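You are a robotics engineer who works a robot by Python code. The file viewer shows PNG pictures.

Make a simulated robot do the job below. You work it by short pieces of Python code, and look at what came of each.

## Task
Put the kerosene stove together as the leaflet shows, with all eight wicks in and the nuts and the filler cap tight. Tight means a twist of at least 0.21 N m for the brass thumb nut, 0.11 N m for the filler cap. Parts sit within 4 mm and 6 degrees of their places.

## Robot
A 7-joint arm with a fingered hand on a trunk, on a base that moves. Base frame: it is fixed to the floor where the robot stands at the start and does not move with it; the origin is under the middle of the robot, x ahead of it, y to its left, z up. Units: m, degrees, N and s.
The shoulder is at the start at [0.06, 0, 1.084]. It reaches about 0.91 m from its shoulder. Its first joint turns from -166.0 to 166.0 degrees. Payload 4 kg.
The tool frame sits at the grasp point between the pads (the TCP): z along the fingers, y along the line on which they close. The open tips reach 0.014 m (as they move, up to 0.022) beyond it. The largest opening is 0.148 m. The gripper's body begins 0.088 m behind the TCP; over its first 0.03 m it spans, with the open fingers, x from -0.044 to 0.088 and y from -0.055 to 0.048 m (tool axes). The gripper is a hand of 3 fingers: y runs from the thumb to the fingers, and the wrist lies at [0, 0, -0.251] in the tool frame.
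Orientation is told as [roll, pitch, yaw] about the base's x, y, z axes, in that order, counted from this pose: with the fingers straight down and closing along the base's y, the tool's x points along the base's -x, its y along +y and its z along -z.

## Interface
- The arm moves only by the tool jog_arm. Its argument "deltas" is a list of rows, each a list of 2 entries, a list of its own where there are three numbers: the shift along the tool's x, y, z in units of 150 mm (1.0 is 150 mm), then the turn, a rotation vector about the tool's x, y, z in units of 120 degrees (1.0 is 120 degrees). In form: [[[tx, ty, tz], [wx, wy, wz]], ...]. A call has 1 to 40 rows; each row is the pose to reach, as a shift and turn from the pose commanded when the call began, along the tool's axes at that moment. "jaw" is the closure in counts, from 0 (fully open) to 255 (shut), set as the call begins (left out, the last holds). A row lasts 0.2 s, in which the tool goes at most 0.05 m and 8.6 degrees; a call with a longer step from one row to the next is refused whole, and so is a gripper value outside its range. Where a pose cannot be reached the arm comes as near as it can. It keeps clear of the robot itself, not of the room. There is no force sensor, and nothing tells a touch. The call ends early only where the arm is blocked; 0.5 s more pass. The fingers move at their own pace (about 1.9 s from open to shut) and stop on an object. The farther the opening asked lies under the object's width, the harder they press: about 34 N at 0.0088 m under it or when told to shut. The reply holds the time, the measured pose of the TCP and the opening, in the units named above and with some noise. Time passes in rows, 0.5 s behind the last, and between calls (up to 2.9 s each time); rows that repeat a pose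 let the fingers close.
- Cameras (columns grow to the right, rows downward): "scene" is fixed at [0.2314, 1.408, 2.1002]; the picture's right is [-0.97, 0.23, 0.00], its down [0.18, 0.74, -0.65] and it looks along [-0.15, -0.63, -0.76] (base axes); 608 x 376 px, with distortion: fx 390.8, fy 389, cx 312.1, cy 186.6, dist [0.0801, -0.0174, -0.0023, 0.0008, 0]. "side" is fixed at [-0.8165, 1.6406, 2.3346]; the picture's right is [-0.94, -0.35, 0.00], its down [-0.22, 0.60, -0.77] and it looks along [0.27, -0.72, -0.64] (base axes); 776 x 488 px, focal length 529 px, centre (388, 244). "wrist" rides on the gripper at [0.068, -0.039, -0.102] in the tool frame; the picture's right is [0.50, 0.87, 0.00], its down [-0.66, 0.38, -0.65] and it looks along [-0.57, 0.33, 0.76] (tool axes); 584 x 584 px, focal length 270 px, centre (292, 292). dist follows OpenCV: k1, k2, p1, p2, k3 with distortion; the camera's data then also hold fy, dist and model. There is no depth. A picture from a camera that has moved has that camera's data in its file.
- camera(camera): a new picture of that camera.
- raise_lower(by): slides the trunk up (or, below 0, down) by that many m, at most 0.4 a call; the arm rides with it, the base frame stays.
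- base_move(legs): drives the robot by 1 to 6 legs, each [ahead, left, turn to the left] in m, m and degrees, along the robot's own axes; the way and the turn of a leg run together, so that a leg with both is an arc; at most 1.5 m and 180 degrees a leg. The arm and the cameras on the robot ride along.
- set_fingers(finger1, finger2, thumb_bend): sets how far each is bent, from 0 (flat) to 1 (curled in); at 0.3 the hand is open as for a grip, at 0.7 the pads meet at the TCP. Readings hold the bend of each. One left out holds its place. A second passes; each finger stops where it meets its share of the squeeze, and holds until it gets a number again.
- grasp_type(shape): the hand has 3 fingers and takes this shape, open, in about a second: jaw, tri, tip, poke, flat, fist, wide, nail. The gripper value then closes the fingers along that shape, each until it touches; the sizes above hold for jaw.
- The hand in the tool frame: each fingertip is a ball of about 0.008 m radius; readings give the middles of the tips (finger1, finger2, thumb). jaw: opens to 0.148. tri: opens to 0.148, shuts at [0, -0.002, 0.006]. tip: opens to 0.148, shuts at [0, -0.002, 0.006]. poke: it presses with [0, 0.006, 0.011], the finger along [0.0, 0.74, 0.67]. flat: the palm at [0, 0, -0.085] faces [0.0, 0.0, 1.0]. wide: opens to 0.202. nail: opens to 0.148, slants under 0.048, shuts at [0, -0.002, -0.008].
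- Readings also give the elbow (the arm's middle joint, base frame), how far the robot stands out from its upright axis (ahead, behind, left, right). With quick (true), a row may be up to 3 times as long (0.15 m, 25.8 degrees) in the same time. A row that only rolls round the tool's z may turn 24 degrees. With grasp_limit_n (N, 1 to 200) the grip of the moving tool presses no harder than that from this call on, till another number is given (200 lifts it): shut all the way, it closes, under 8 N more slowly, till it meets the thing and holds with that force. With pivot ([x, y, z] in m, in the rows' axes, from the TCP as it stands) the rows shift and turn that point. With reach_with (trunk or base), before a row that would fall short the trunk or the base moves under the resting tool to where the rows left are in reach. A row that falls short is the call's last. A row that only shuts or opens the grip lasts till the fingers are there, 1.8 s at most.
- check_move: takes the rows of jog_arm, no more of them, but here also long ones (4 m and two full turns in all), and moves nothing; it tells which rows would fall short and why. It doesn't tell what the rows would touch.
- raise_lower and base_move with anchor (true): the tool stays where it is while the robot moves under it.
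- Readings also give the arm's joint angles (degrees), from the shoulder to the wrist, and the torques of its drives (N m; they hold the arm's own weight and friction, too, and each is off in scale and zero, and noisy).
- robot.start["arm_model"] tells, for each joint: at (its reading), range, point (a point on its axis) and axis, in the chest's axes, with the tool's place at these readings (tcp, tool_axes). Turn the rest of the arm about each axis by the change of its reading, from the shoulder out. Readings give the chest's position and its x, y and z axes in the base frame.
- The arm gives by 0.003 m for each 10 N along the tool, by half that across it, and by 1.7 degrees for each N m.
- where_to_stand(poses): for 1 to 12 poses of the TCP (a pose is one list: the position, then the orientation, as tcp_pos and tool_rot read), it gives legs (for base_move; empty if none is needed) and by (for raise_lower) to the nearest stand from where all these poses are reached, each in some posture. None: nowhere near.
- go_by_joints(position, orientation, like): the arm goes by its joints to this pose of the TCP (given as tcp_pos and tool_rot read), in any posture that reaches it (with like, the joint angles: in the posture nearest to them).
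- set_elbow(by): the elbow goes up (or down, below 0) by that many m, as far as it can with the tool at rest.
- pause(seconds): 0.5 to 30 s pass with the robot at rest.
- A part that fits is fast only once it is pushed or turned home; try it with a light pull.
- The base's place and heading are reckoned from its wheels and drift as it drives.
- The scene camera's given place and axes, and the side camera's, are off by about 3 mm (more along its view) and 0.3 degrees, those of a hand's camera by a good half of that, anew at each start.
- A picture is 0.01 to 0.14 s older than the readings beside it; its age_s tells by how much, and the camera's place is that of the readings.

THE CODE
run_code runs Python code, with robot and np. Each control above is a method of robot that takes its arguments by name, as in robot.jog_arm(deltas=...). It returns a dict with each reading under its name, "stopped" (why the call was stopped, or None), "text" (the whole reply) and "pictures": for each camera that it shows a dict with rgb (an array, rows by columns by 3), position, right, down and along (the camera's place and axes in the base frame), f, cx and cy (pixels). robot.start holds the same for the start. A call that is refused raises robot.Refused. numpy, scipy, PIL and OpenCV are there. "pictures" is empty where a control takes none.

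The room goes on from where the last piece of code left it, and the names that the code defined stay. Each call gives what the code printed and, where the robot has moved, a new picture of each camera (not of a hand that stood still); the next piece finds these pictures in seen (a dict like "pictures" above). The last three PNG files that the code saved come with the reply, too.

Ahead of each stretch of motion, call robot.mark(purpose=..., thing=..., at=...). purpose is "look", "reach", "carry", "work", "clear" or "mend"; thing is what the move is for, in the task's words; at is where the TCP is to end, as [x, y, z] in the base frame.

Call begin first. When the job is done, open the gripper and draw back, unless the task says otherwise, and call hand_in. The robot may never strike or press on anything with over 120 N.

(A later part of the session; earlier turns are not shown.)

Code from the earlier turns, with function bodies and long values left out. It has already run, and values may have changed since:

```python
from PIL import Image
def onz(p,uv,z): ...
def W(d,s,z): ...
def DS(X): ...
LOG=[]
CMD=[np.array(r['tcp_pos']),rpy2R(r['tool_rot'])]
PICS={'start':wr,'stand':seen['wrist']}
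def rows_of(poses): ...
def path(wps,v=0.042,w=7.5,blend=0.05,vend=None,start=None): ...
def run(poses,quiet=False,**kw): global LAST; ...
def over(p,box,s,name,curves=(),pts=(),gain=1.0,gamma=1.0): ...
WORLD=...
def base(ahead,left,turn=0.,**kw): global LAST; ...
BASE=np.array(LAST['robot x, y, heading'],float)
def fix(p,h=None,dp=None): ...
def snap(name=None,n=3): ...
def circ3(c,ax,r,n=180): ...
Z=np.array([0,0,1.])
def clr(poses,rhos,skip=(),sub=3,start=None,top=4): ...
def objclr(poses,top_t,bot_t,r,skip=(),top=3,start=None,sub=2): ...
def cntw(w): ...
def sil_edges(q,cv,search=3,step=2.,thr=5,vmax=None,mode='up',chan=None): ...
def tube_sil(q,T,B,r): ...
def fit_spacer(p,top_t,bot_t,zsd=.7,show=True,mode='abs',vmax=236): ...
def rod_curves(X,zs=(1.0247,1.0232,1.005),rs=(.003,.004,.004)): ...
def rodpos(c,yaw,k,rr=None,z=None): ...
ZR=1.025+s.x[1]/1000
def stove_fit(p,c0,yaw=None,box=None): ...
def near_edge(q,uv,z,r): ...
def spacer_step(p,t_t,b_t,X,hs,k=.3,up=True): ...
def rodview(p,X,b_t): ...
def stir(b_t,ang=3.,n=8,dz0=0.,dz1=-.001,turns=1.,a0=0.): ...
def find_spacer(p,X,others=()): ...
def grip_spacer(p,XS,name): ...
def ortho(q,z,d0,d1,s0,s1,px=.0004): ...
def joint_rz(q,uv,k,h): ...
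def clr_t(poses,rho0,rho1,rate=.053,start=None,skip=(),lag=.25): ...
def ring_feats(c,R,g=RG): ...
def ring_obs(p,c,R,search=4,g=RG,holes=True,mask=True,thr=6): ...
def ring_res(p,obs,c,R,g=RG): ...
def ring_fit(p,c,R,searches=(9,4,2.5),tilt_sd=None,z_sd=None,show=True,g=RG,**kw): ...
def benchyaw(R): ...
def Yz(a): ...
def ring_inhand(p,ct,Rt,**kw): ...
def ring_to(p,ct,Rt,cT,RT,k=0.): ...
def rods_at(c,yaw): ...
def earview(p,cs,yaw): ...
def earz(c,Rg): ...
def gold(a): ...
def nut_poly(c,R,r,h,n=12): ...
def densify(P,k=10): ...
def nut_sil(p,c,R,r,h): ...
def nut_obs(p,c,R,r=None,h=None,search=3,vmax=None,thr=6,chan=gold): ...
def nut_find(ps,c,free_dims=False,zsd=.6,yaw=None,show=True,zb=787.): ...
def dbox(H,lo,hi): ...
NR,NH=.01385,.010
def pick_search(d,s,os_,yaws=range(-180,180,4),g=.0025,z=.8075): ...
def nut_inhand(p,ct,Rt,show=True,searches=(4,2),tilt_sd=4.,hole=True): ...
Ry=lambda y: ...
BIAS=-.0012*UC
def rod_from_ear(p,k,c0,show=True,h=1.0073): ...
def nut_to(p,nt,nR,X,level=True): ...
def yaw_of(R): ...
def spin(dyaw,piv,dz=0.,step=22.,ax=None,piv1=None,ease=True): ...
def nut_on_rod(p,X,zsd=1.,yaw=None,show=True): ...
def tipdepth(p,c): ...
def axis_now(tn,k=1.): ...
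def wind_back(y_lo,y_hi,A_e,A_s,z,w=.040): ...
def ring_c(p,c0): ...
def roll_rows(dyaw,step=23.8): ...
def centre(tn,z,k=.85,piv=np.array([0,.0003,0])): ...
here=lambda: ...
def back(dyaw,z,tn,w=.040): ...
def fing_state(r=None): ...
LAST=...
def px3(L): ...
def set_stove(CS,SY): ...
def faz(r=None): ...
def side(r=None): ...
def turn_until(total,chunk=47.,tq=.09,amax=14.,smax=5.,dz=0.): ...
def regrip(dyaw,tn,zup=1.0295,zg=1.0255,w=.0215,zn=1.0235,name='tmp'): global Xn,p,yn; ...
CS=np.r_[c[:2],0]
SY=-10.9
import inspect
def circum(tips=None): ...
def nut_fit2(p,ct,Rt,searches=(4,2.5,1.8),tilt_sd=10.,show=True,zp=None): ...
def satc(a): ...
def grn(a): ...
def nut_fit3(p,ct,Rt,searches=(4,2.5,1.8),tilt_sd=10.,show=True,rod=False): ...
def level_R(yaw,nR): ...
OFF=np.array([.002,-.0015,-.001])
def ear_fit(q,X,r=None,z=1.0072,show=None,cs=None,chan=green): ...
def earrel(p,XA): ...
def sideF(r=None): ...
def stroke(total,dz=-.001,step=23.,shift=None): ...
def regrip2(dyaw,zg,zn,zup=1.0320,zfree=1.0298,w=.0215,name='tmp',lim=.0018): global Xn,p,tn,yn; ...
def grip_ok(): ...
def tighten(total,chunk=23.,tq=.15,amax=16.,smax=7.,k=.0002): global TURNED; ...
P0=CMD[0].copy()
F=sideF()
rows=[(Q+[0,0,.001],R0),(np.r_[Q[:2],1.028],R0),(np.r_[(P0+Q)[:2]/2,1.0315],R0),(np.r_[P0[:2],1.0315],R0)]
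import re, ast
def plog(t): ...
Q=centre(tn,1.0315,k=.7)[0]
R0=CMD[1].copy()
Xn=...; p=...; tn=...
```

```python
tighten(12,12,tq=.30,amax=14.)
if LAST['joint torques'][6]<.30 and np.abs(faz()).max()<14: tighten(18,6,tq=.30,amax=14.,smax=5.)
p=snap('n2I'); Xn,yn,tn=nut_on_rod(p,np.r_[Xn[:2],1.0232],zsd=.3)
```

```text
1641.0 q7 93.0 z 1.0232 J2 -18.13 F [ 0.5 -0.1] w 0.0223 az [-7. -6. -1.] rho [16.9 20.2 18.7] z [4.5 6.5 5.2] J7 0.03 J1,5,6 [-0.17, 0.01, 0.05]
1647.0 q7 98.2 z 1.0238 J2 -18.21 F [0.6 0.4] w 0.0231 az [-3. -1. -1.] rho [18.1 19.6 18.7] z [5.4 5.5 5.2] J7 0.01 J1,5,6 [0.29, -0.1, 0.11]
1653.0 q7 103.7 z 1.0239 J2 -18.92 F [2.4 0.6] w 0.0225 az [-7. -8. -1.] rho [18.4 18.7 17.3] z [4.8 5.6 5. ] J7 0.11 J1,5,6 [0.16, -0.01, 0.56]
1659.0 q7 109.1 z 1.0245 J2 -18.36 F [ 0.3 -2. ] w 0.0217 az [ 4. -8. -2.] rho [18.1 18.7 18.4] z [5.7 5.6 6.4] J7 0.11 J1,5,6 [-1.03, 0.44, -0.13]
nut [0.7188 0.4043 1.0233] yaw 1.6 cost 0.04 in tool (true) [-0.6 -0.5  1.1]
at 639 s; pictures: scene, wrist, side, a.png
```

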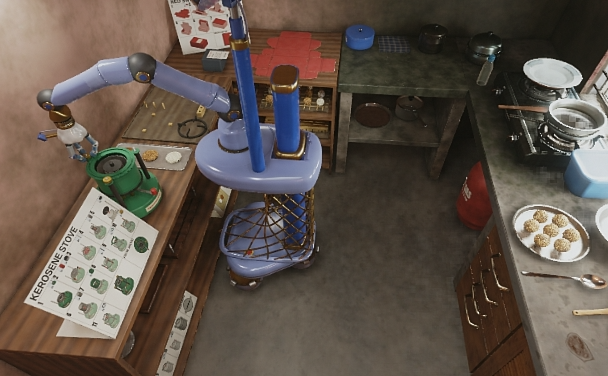

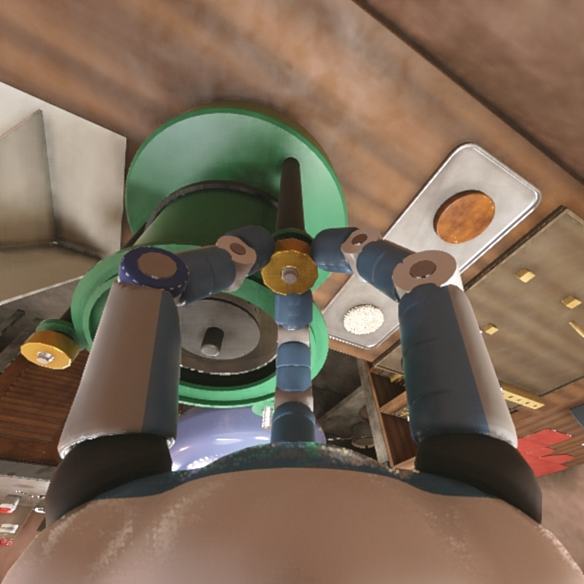

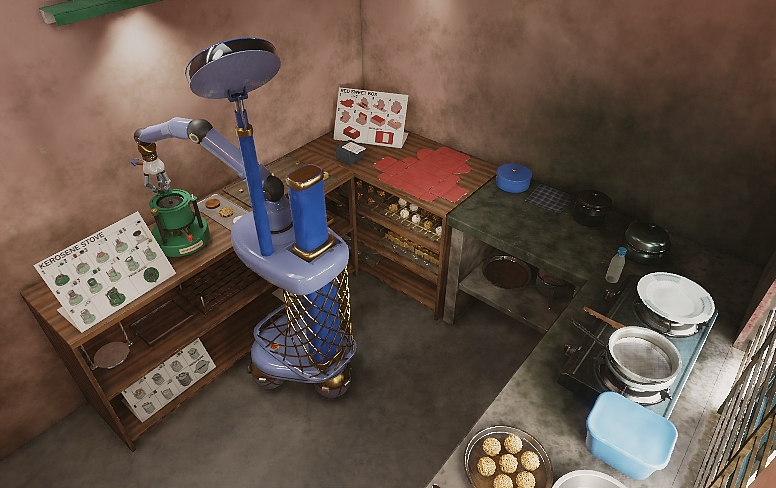

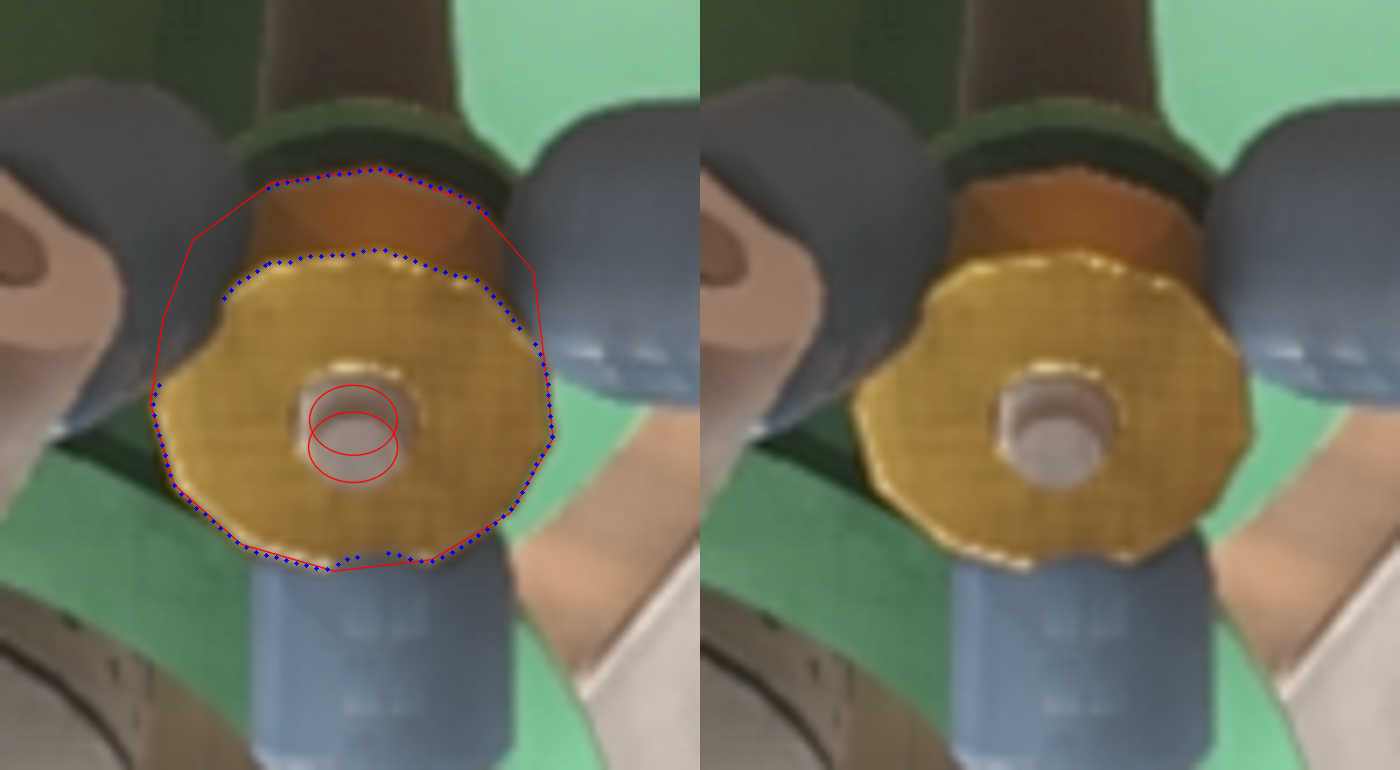

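```python
T=(CMD[0]+sideF()*.00015+[0,0,-.0005],CMD[1].copy())
run([T,T],jaw=cntw(.0170)); fing_state()
p=snap('n2J'); Xn,yn,tn=nut_on_rod(p,np.r_[Xn[:2],1.0232],zsd=.3,show=False)
if np.abs(faz()).max()<14 and side()<5 and LAST['joint torques'][6]<.3:
    tighten(14,7,tq=.30,amax=14.,smax=5.)
p=snap('n2K'); Xn,yn,tn=nut_on_rod(p,np.r_[Xn[:2],1.0232],zsd=.3)
```

```text
t 639.6 stopped None tcp [0.8134, 0.1513, 1.0231] ds [0.7212 0.4054 1.0231] rot [-0.2, -0.1, 157.5] w 0.0225 bend [0.66, 0.65, 0.64]
   q [-27.6, 42.0, -11.8, 71.1, 8.7, 67.7, 109.1] tau [-1.08, -19.27, 0.21, -7.16, 0.56, -0.4, 0.04] err_mm [ 2.4 -1.6 -1.1] trunk [-0.572, 0.018]
w 0.0225 az [ 3. -3.  0.] rho [16.4 18.3 16.6] z [5.  4.5 5.2] J7 0.04 J1,5,6 [-1.08, 0.56, -0.4]
nut [0.7187 0.405  1.0233] yaw 1.9 cost 0.026 in tool (true) [-0.5 -0.9  0.4]
1666.0 q7 115.4 z 1.0237 J2 -20.15 F [-2.1 -2.5] w 0.0225 az [-3. -9.  0.] rho [16.9 17.1 16.6] z [6.  4.5 5.2] J7 0.18 J1,5,6 [-0.61, 0.4, -0.74]
1673.0 q7 121.6 z 1.0238 J2 -20.29 F [-3.8 -2.1] w 0.0219 az [ -9. -14.  -1.] rho [16.8 16.3 18. ] z [5.4 3.4 5.5] J7 0.34 J1,5,6 [0.0, 0.22, -1.15]
nut [0.7188 0.4039 1.0233] yaw 1.1 cost 0.029 in tool (true) [ 0.7 -0.9  0.4]
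at 641 s; pictures: scene, wrist, side, a.png
```

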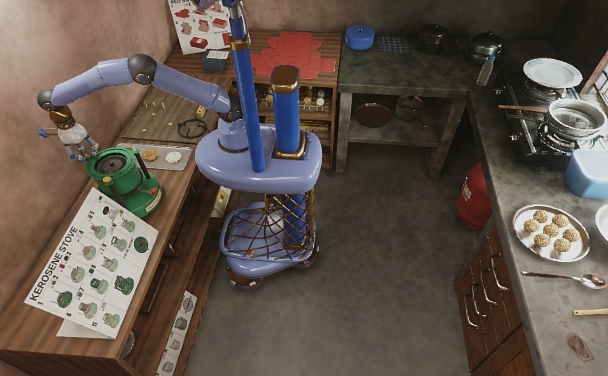

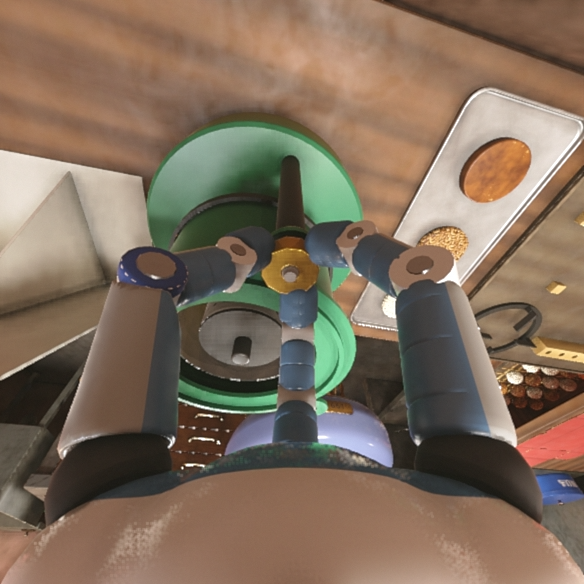

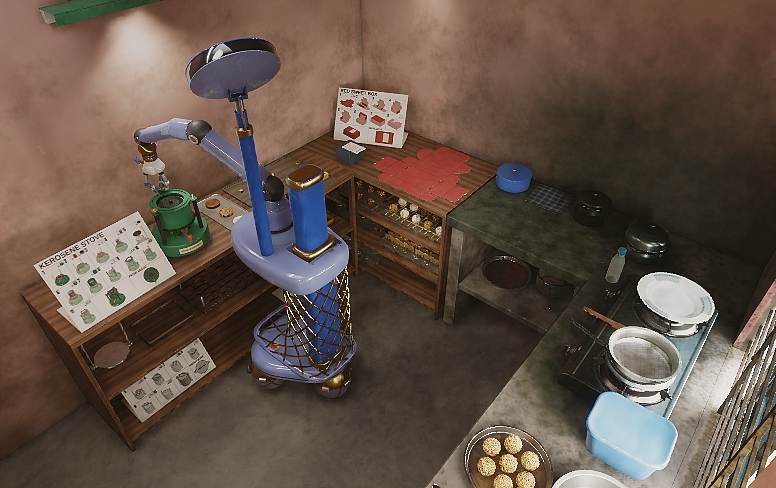

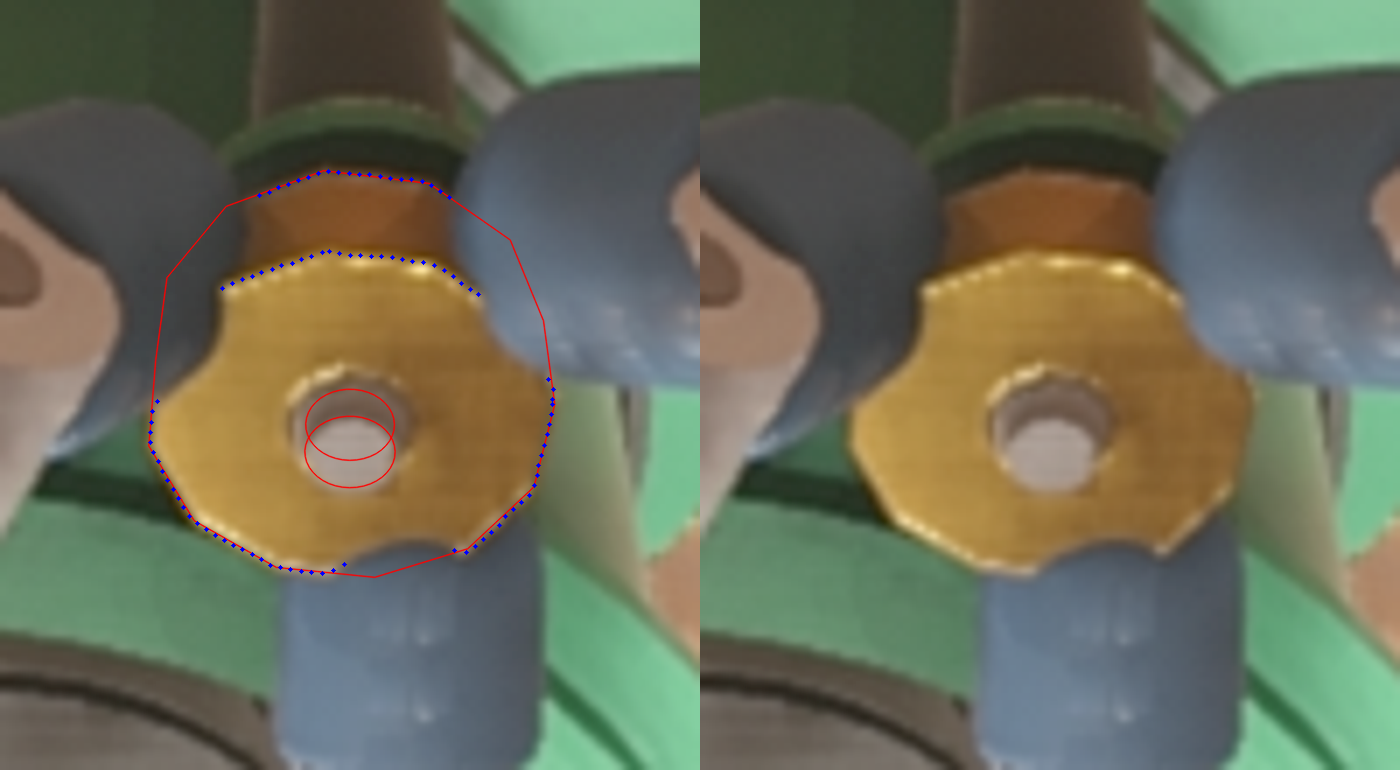

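```python
P0=CMD[0].copy(); R0=CMD[1].copy(); Q=P0+sideF()*.00015
robot.mark(purpose='clear',thing='brass thumb nut',at=[float(x) for x in W(.70,.39,1.085)])
rows=[(Q+[0,0,.0015],Yz(3)@R0),(np.r_[Q[:2],1.031],Yz(5)@R0),(np.r_[Q[:2],1.05],Yz(10)@R0),(W(.712,.40,1.075),Yz(22)@R0),(W(.70,.39,1.085),Yz(32)@R0)]
run(rows,jaw=cntw(.042),quick=True); fing_state()
p=snap('n2L'); c=ring_c(p,CS); print(DS(c[0]),c[1:])
Xn,yn,tn=nut_on_rod(p,np.r_[Xn[:2],1.0232],zsd=.3)
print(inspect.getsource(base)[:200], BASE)
```

```text
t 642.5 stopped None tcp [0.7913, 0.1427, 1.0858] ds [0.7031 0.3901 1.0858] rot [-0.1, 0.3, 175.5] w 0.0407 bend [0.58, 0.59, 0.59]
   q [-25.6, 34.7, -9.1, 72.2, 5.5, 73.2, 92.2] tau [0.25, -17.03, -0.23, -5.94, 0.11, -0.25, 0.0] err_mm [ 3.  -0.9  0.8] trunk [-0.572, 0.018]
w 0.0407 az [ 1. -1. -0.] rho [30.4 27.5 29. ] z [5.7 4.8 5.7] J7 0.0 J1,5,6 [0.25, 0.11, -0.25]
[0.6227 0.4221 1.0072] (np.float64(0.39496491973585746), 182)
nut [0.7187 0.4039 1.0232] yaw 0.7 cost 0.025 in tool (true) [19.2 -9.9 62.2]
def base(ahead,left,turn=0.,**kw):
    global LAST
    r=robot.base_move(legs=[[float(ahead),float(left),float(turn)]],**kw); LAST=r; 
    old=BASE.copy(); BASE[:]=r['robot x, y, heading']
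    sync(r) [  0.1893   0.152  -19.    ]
at 643 s; pictures: scene, wrist, side, a.png
```

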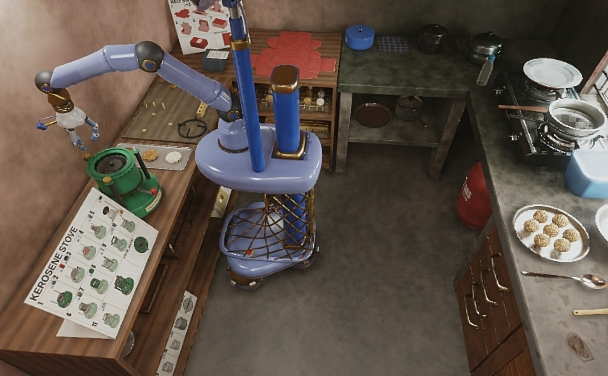

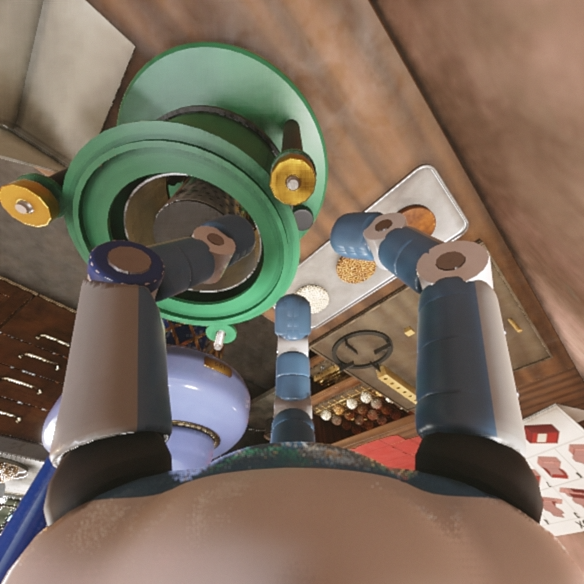

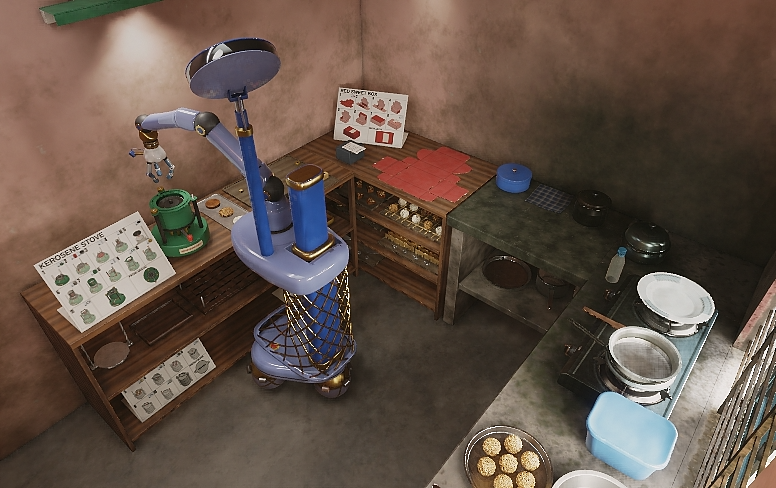

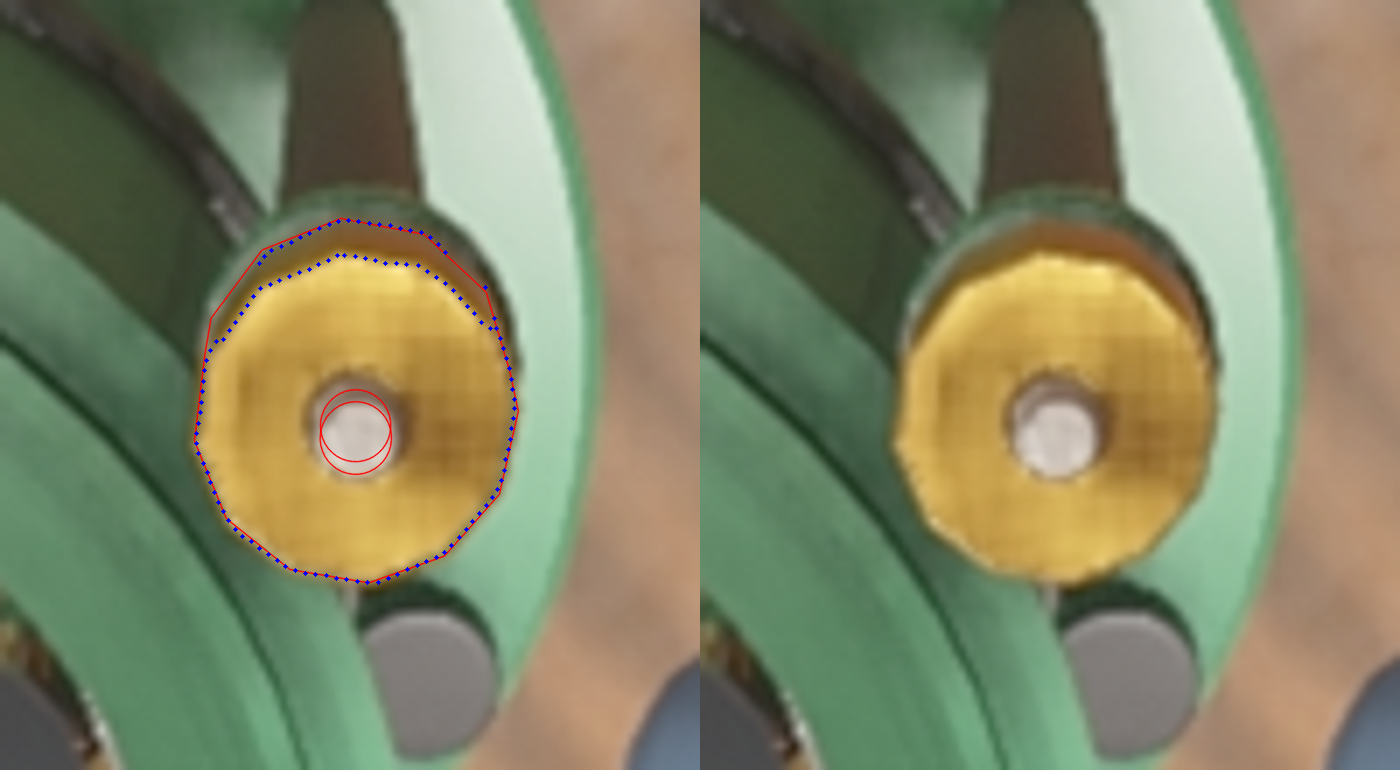

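```python
CS=np.r_[c[0][:2],0]; set_stove(CS,SY)
X3=W(.695,-.368,.803)
robot.mark(purpose='reach',thing='brass thumb nut',at=[float(x) for x in X3+[0,0,.001]])
r=base(0.,-.205)
p=snap('n3a')
Image.fromarray(ortho(p,.80,.38,.85,-.45,.12,px=.0006)).save('a.png')
print([k for k in WORLD])
```

```text
base [0.1287, -0.044, -18.7] [ 0.136  -0.0002  0.    ] stopped None
t 644.4 stopped None tcp [0.727, -0.0475, 1.0854] ds [0.7035 0.1893 1.0854] rot [-0.1, 0.0, 175.5] w 0.0402 bend [0.58, 0.58, 0.59]
   q [-25.5, 34.9, -9.1, 71.9, 5.5, 73.6, 92.3] tau [-0.1, -16.95, -0.16, -6.39, 0.1, -0.12, -0.03] err_mm [0. 0. 0.] trunk [-0.572, 0.018]
['rodA', 'rodB', 'rodC', 'plate', 'tank', 'box', 'inner', 'spreader', 'sknob', 'outer', 'shield', 'spC', 'spB', 'spA', 'peg0', 'peg1', 'peg2', 'trivet', 'ring', 'flange', 'earA', 'earB', 'earC', 'nutB', 'leaf0', 'leaf1', 'leaf2', 'leaf3', 'leaf4', 'leaf5']
at 644 s; pictures: scene, wrist, side, a.png
```

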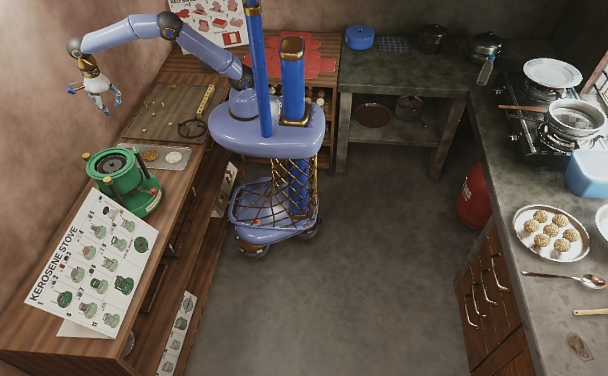

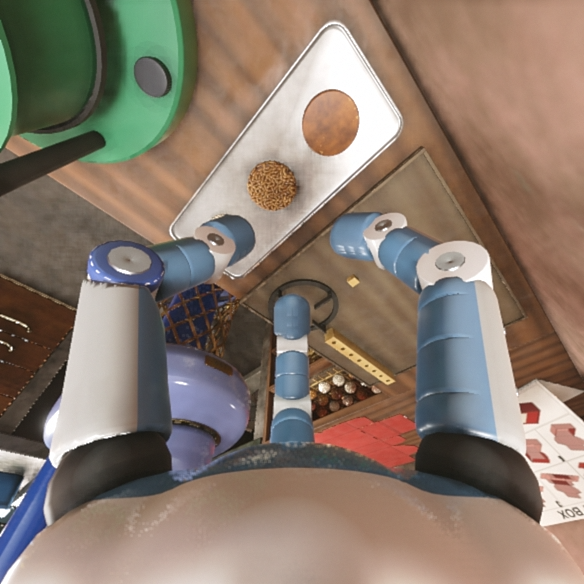

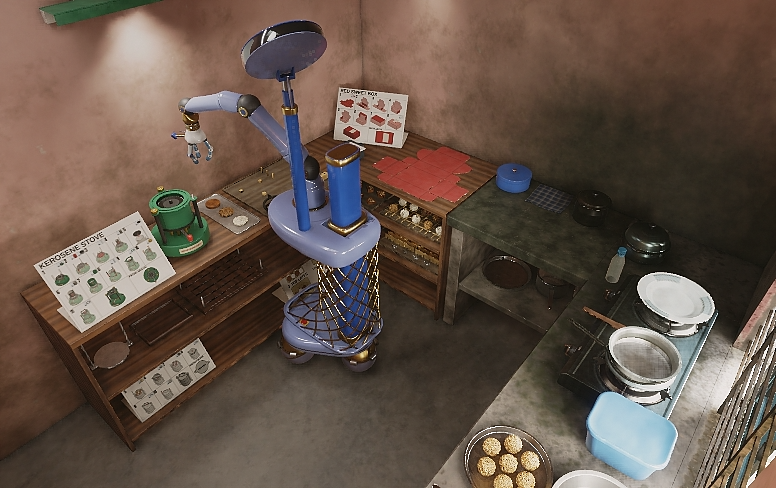

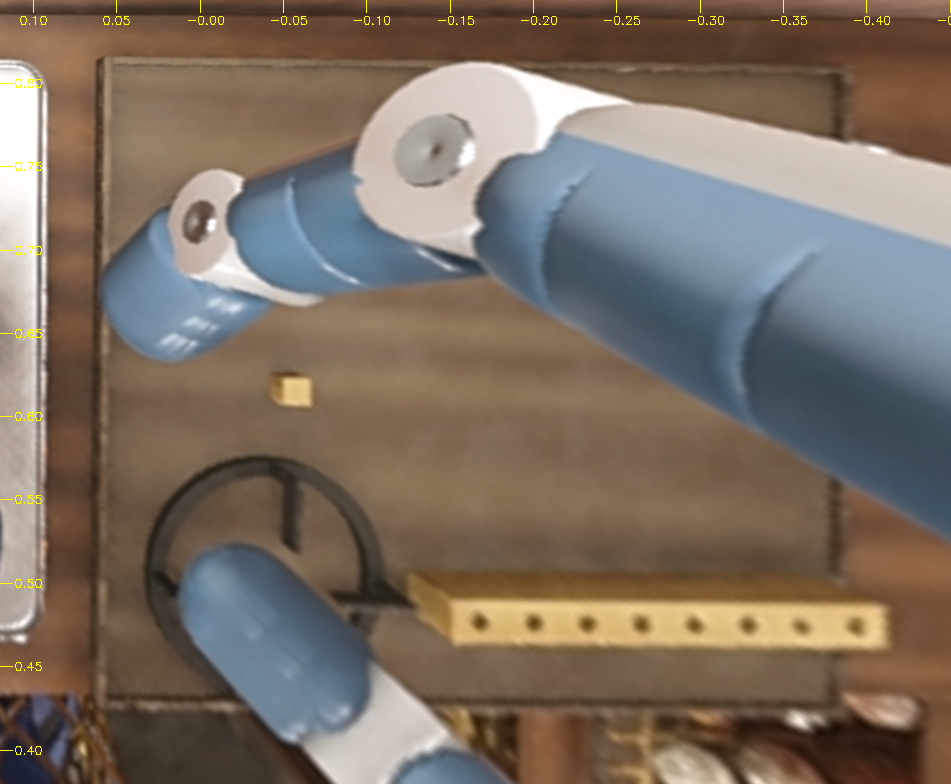

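```python
WORLD['nutA']=(rods_at(CS,SY)[0],)+tuple(WORLD['nutB'][1:])
wps=[(W(.69,-.04,1.02),Ry(218)),(W(.69,-.28,.905),Ry(265)),(W(.695,-.366,.858)-OFF,Ry(281)),(W(.695,-.368,.838)-OFF,Ry(281))]
poses=path(wps,v=.048,w=8.4,blend=.05); print(len(poses))
c1=clr(poses,.029); txt=robot.check_move(deltas=rows_of(poses))['text']; print(txt, WORLD['box'][0].round(3), DS(WORLD['box'][0]),WORLD['box'][1:])
if c1>.015 and 'every row' in txt:
    run(poses,jaw=cntw(.044)); p=snap('n3b'); over(p,(170,110,420,360),4,'b.png',curves=[circ3(X3,Z,NR,30)])
```

```text
15
clear [('wall', 0.0567), ('peg2', 0.086), ('peg1', 0.0919), ('peg0', 0.1156)]
every row is in reach
fingertips at the last pose, as now bent (base frame): [[0.546, -0.543, 0.832], [0.556, -0.593, 0.832], [0.508, -0.577, 0.832]] [ 0.308 -0.77   0.   ] [ 0.54 -0.63  0.  ] (0.085, 0.78, 0.88)
t 648.1 stopped None tcp [0.536, -0.5707, 0.8385] ds [ 0.6913 -0.3675  0.8385] rot [0.0, 0.0, -79.1] w 0.0425 bend [0.58, 0.58, 0.58]
   q [40.2, 68.4, 7.8, 53.5, -8.5, 58.5, -62.4] tau [0.47, -21.69, 0.86, -6.11, 0.01, 0.05, -0.05] err_mm [-1.3  0.1 -0.5] trunk [-0.572, 0.018]
at 648 s; pictures: scene, wrist, side, b.png
```

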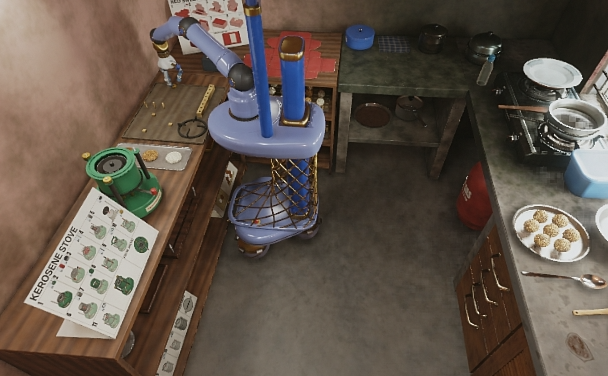

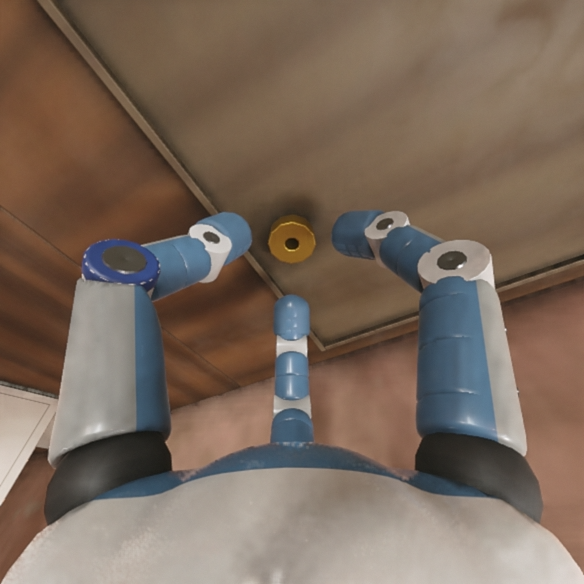

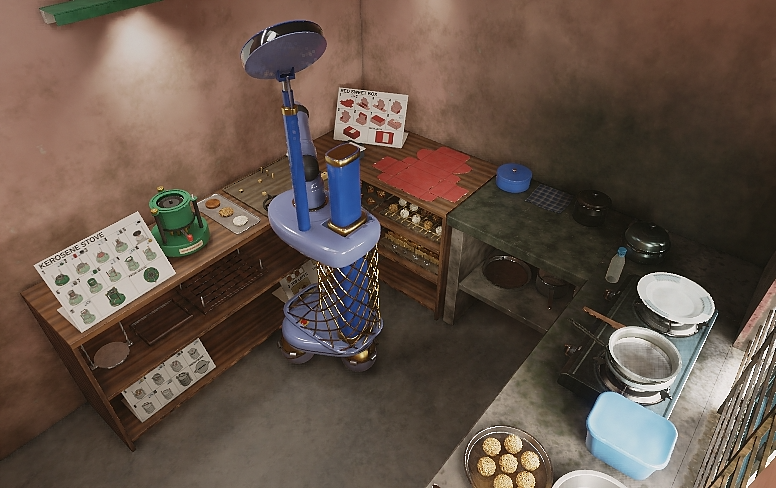

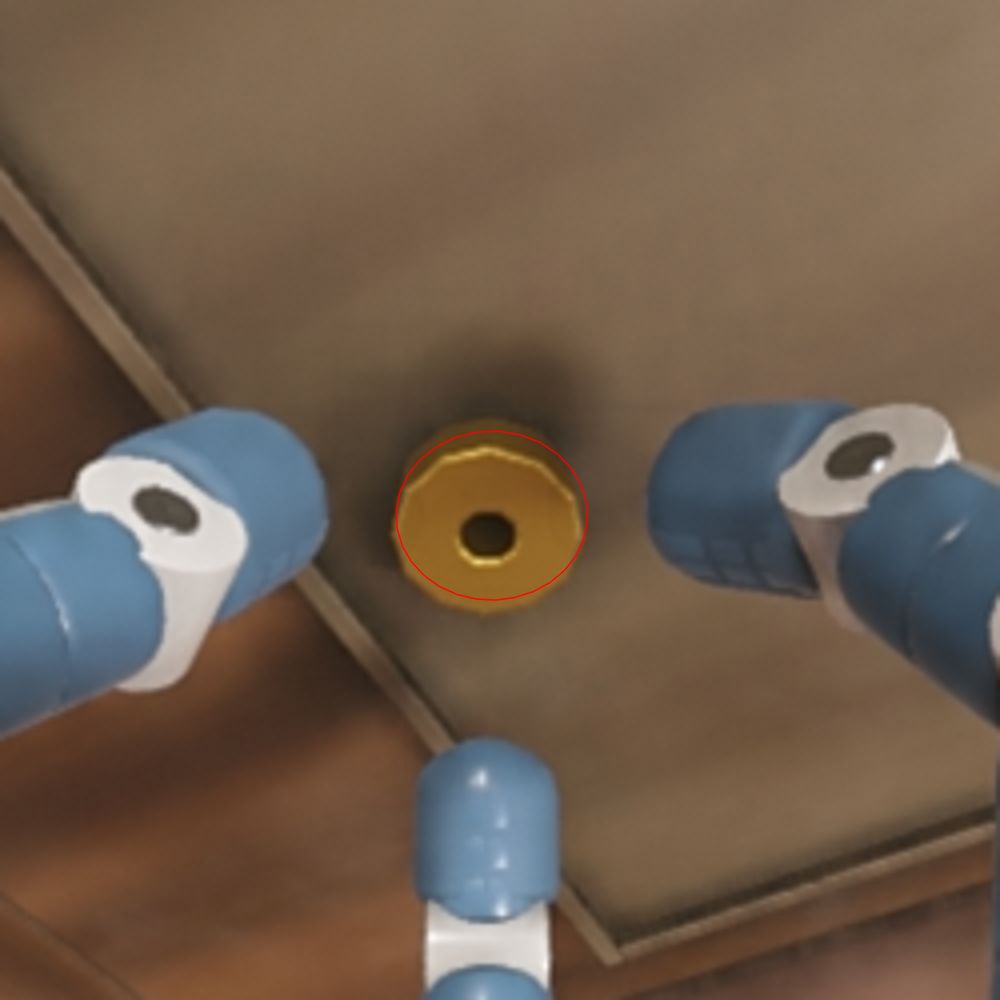

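```python
c0=onz(p,np.array([170+488/4,110+533/4]),.803)
X3,y3=nut_find([p],c0,zb=793.,zsd=1.5)
t3=p['R'].T@(X3-p['tcp']); c3,R3=nut_fit3(p,t3,p['R'].T@Yz(y3),tilt_sd=1.)
print(DS(p['tcp']),DS(CMD[0]))
```

```text
nut [ 0.6974 -0.37    0.8024] yaw 9.5 r,h [13.85 10.  ] cost 0.017 [99]
nut top [ 0.698  -0.3704  0.8005] tilt(d,s) [-4.2  1.6] in hand [-5.6  3.9 38.2] [ 3.5 -2.8] hole 4.02 res 0.19 100 32 35 tips [ 0.  -0.2]
[ 0.6918 -0.3674  0.8387] [ 0.6926 -0.3672  0.839 ]
at 648 s; pictures: a.png
```

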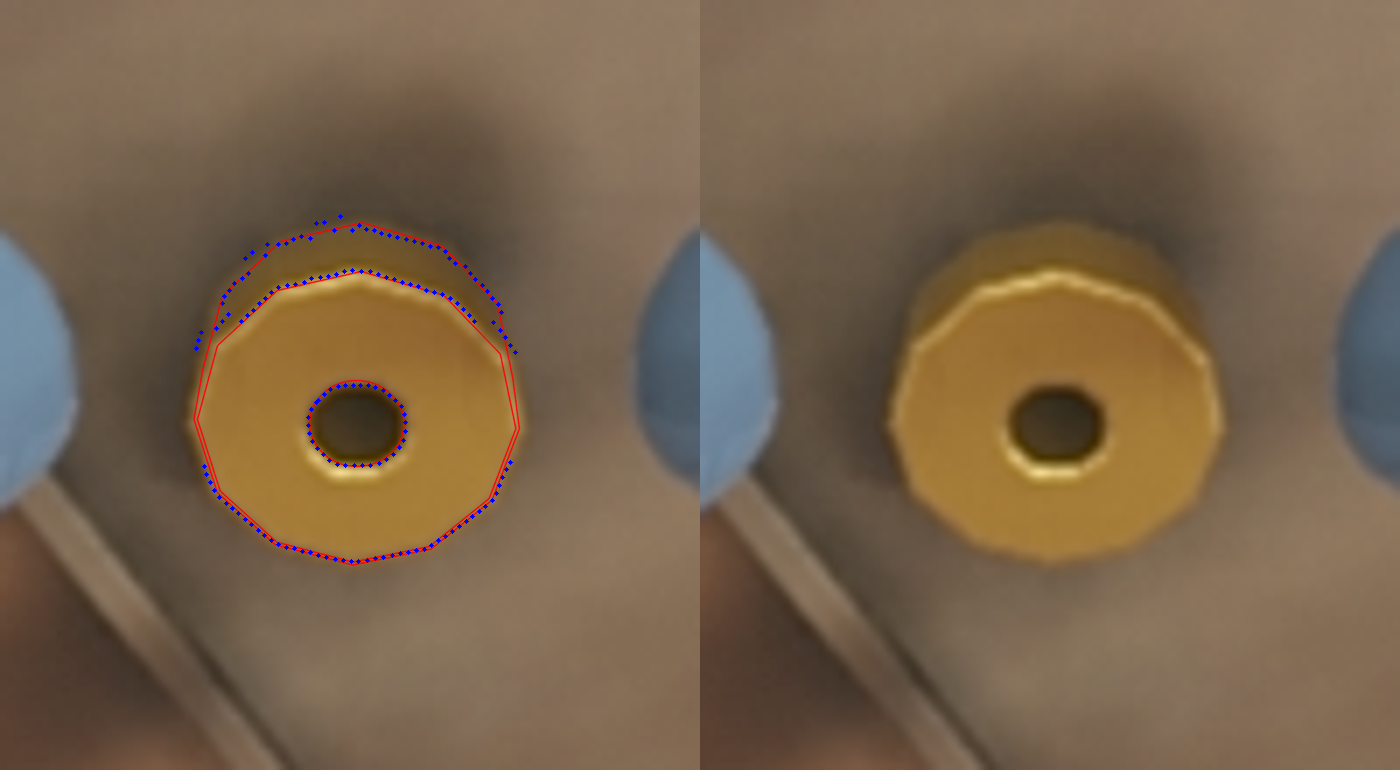

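```python
Xt=X3-p['R']@BIAS; off=p['tcp']-CMD[0]; G3=np.r_[Xt[:2],Xt[2]+.0017]-off-[0,0,0]; R0=CMD[1].copy(); P0=CMD[0].copy()
run([(np.r_[G3[:2],P0[2]-.010],R0),(np.r_[G3[:2],G3[2]+.009],R0),(np.r_[G3[:2],G3[2]+.002],R0),(G3,R0)]); fing_state()
p=snap('n3c'); Xn,yn,tn=nut_on_rod(p,X3,zsd=1.,yaw=y3)
```

```text
t 649.4 stopped None tcp [0.541, -0.5733, 0.805] ds [ 0.6969 -0.3684  0.805 ] rot [0.0, -0.1, -79.1] w 0.0425 bend [0.58, 0.58, 0.58]
   q [39.7, 73.6, 7.6, 49.1, -8.6, 57.7, -62.5] tau [-0.35, -21.26, 1.04, -5.95, 0.03, 0.04, -0.04] err_mm [0.  0.9 0.7] trunk [-0.572, 0.018]
w 0.0425 az [1. 0. 0.] rho [30.4 30.4 30.7] z [5.7 5.8 6.5] J7 -0.04 J1,5,6 [-0.35, 0.03, 0.04]
nut [ 0.6975 -0.3692  0.8031] yaw 9.4 cost 0.019 in tool (true) [ 0.7 -0.   1.8]
at 649 s; pictures: scene, wrist, side, a.png
```

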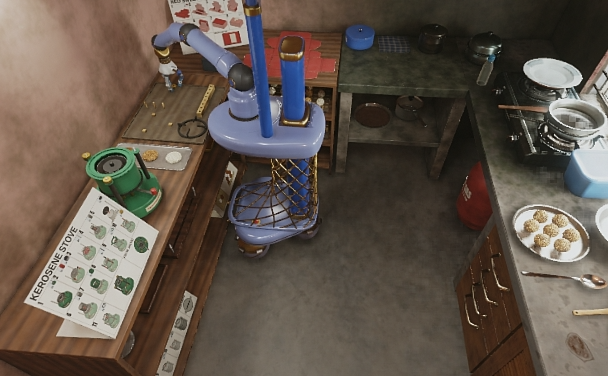

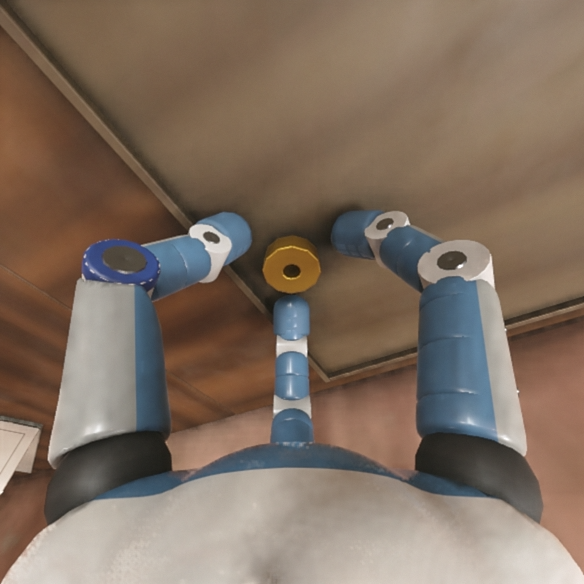

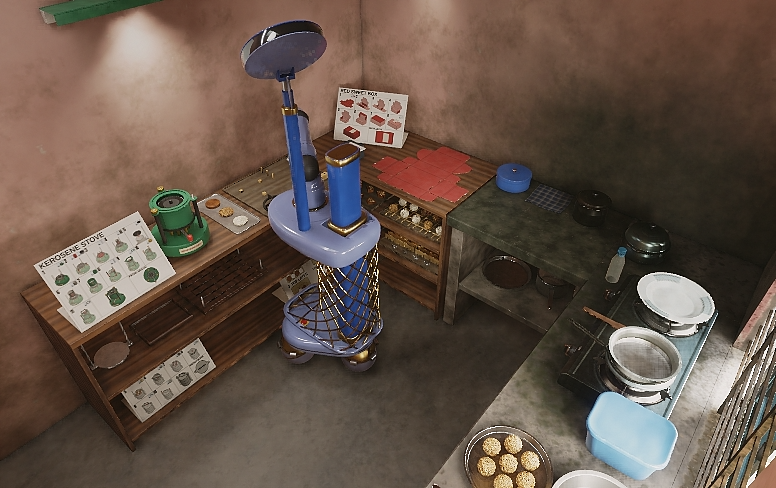

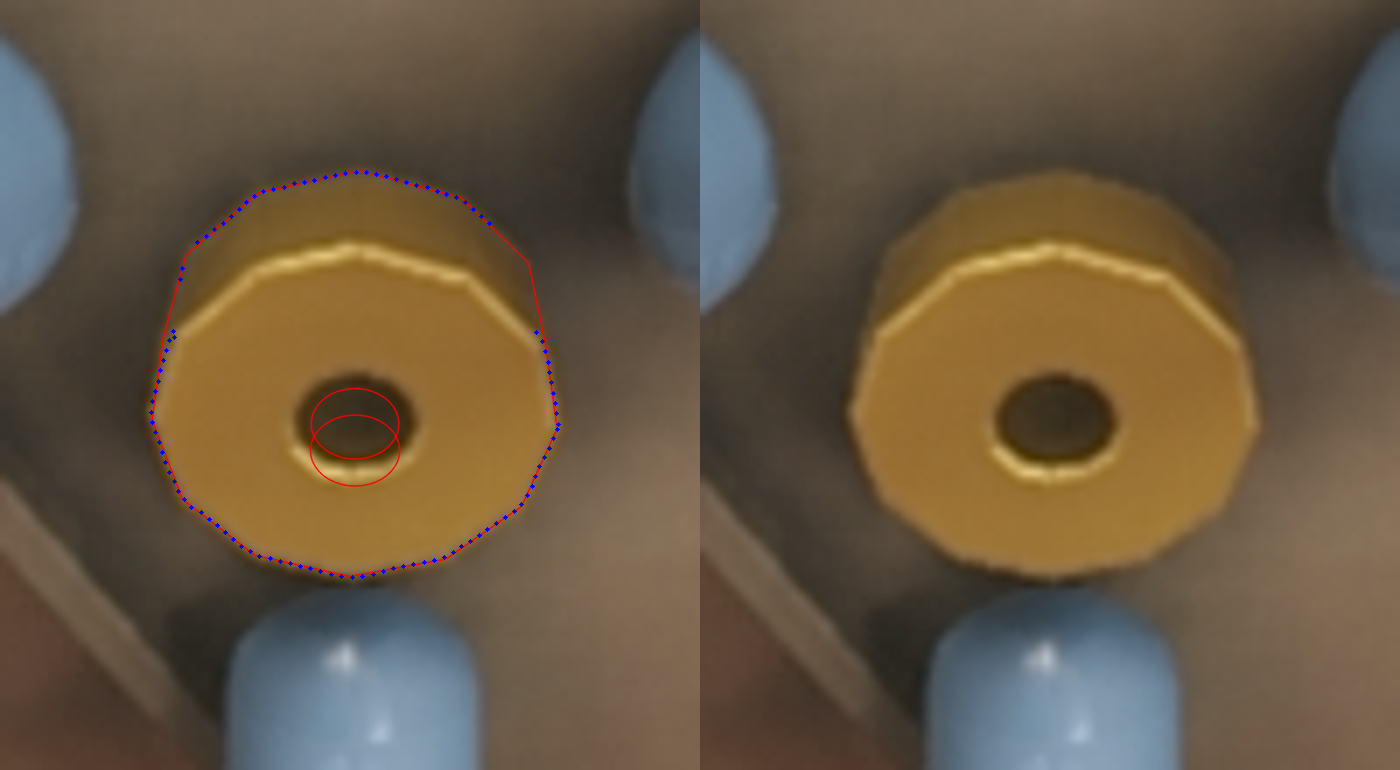

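```python
run(here(),jaw=cntw(.0215)); fing_state()
p=snap('n3d'); nt,nR=nut_fit3(p,tn+BIAS,p['R'].T@Yz(yn))
RC=rods_at(CS,SY)[2]; print(DS(RC))
```

```text
t 650.7 stopped None tcp [0.5411, -0.5731, 0.8048] ds [ 0.6969 -0.3681  0.8048] rot [0.0, -0.1, -79.1] w 0.0295 bend [0.66, 0.66, 0.62]
   q [39.7, 73.6, 7.6, 49.1, -8.6, 57.7, -62.5] tau [-0.05, -22.36, 0.86, -5.94, 0.0, -0.03, -0.02] err_mm [0.1 1.1 0.5] trunk [-0.572, 0.018]
w 0.0295 az [ 5. -2. -1.] rho [18.3 16.6 18.6] z [3.7 2.9 4.1] J7 -0.02 J1,5,6 [-0.05, 0.0, -0.03]
nut top [ 0.6947 -0.3681  0.8061] tilt(d,s) [-2.7  0.1] in hand [ 2.  -1.5 -1.3] [ 1.3 -2.3] hole 3.99 res 0.09 54 26 43 tips [ 1.  -0.8]
[0.5585 0.3481 0.    ]
at 651 s; pictures: scene, wrist, side, a.png
```

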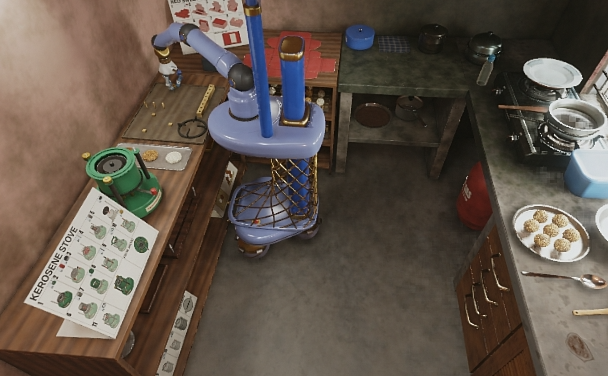

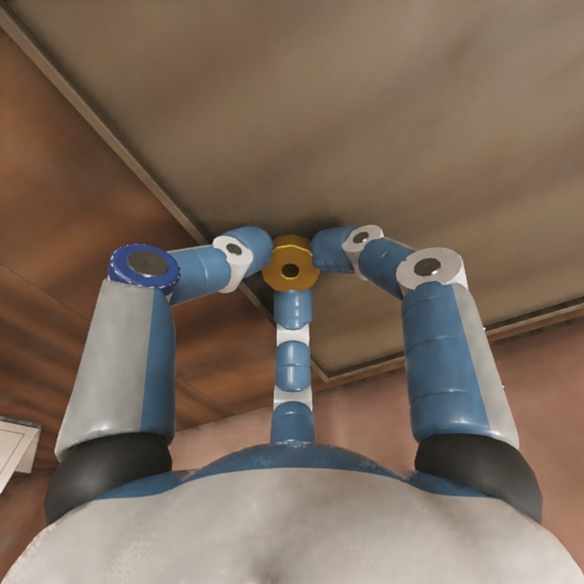

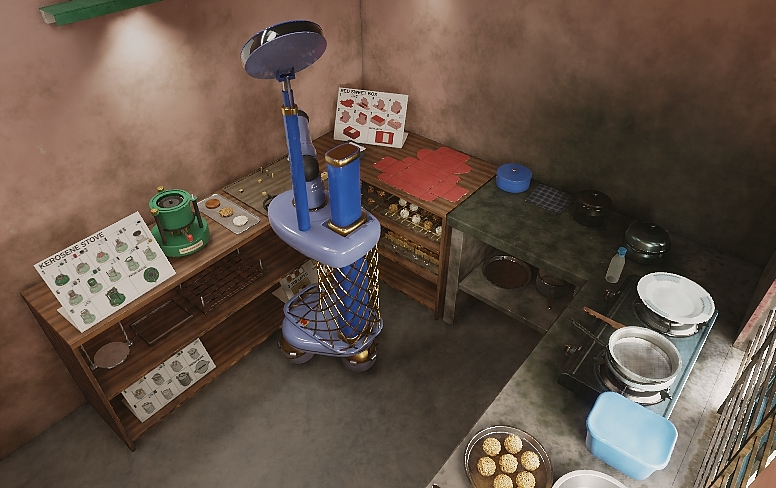

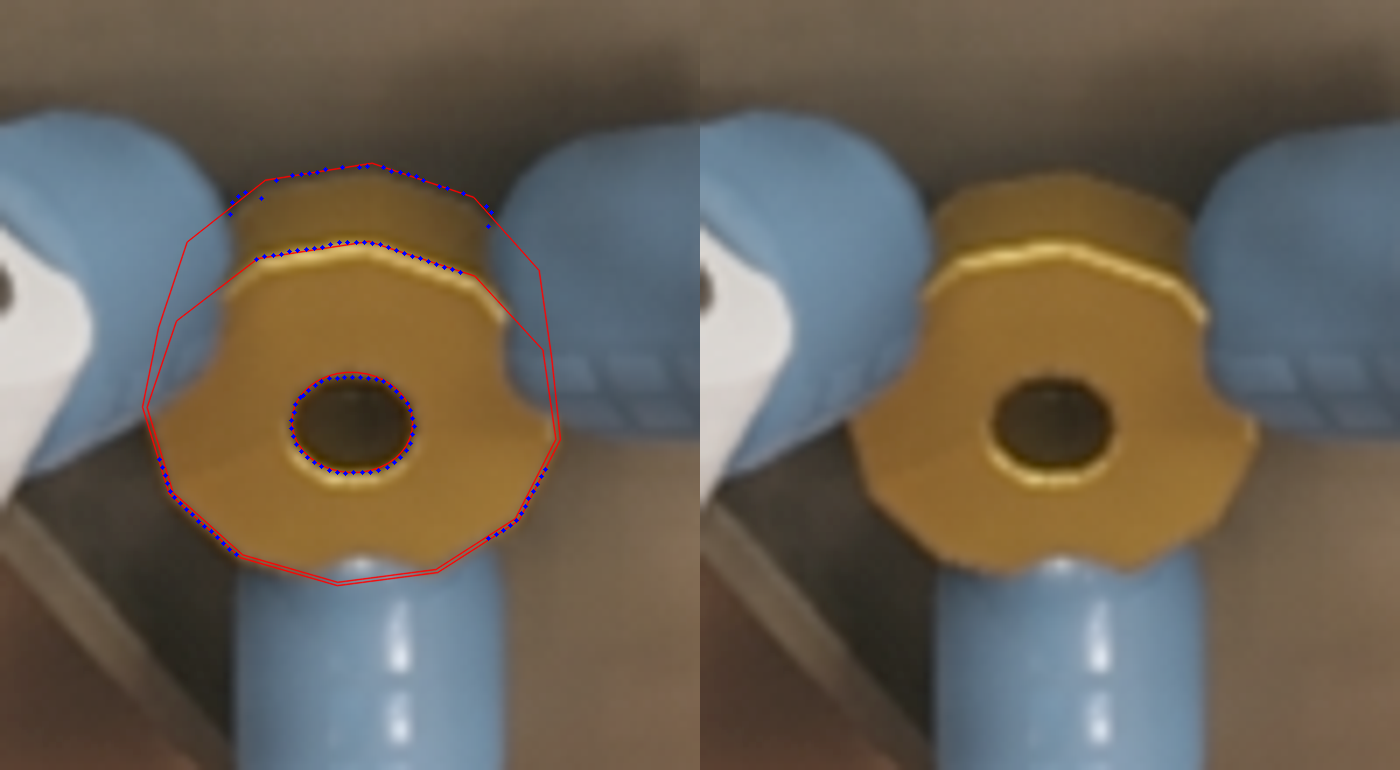

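```python
robot.mark(purpose='carry',thing='brass thumb nut',at=[float(x) for x in np.r_[RC[:2],1.028]])
P0=CMD[0].copy(); R0=CMD[1].copy(); Rg=Ry(112); Ph=np.r_[RC[:2],1.070]-Rg@np.array([.001,-.0008,0])-OFF*.5
pre=[(P0+[0,0,.008],R0)]
wps=[(P0+[0,0,.04],Yz(3)@R0),(W(.675,-.26,.91),Ry(312)),(W(.62,-.02,1.02),Ry(378)),(W(.575,.23,1.088),Ry(445)),(Ph+[0,0,.014],Rg),(Ph,Rg)]
poses=pre+path(wps,v=.05,w=14,blend=.045,start=pre[0]); print(len(poses))
c1=clr(poses[2:],.02,start=poses[1]); c2=objclr(poses[2:],np.zeros(3),np.array([0,0,.017]),.014,start=poses[1])
txt=robot.check_move(deltas=rows_of(poses))['text']; print(txt)
if c1>.015 and c2>.012 and 'every row' in txt:
    run(poses,quick=True,grasp_limit_n=18); fing_state(); p=snap('n3e'); nt,nR=nut_fit3(p,nt,nR)
    over(p,(192,150,392,350),5,'b.png',curves=[circ3(np.r_[RC[:2],ZR]+p['R']@BIAS,Z,.003,30),circ3(np.r_[CS[:2],1.0072]+p['R']@BIAS,Z,.086,200)])
```

```text
19
clear [('rodC', 0.0326), ('ring', 0.0443), ('earC', 0.0486), ('flange', 0.0486)]
obj clear [('rodC', 0.0282), ('ring', 0.0425), ('flange', 0.046)]
every row is in reach
fingertips at the last pose, as now bent (base frame): [[0.635, 0.133, 1.066], [0.625, 0.16, 1.067], [0.656, 0.157, 1.066]]
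t 655.7 stopped None tcp [0.6382, 0.149, 1.0693] ds [0.5561 0.3467 1.0693] rot [-0.2, -0.1, 112.0] w 0.0296 bend [0.66, 0.67, 0.62]
   q [-5.4, 40.1, 59.3, 86.4, -35.3, 73.5, -152.0] tau [0.36, -14.89, 4.72, -5.42, 0.07, 0.0, -0.05] err_mm [-0.6 -1.9 -1.2] trunk [-0.572, 0.018]
w 0.0296 az [-5.  4. -1.] rho [17.5 16.6 20.6] z [2.3 2.9 4.7] J7 -0.05 J1,5,6 [0.36, 0.07, 0.0]
nut top [0.5578 0.3482 1.0681] tilt(d,s) [5.6 0.6] in hand [ 0.  -2.4  1.2] [ 3.1 -4.9] hole 4.08 res 0.09 61 25 43 tips [ 0.5 -2.4]
at 656 s; pictures: scene, wrist, side, a.png, b.png
```

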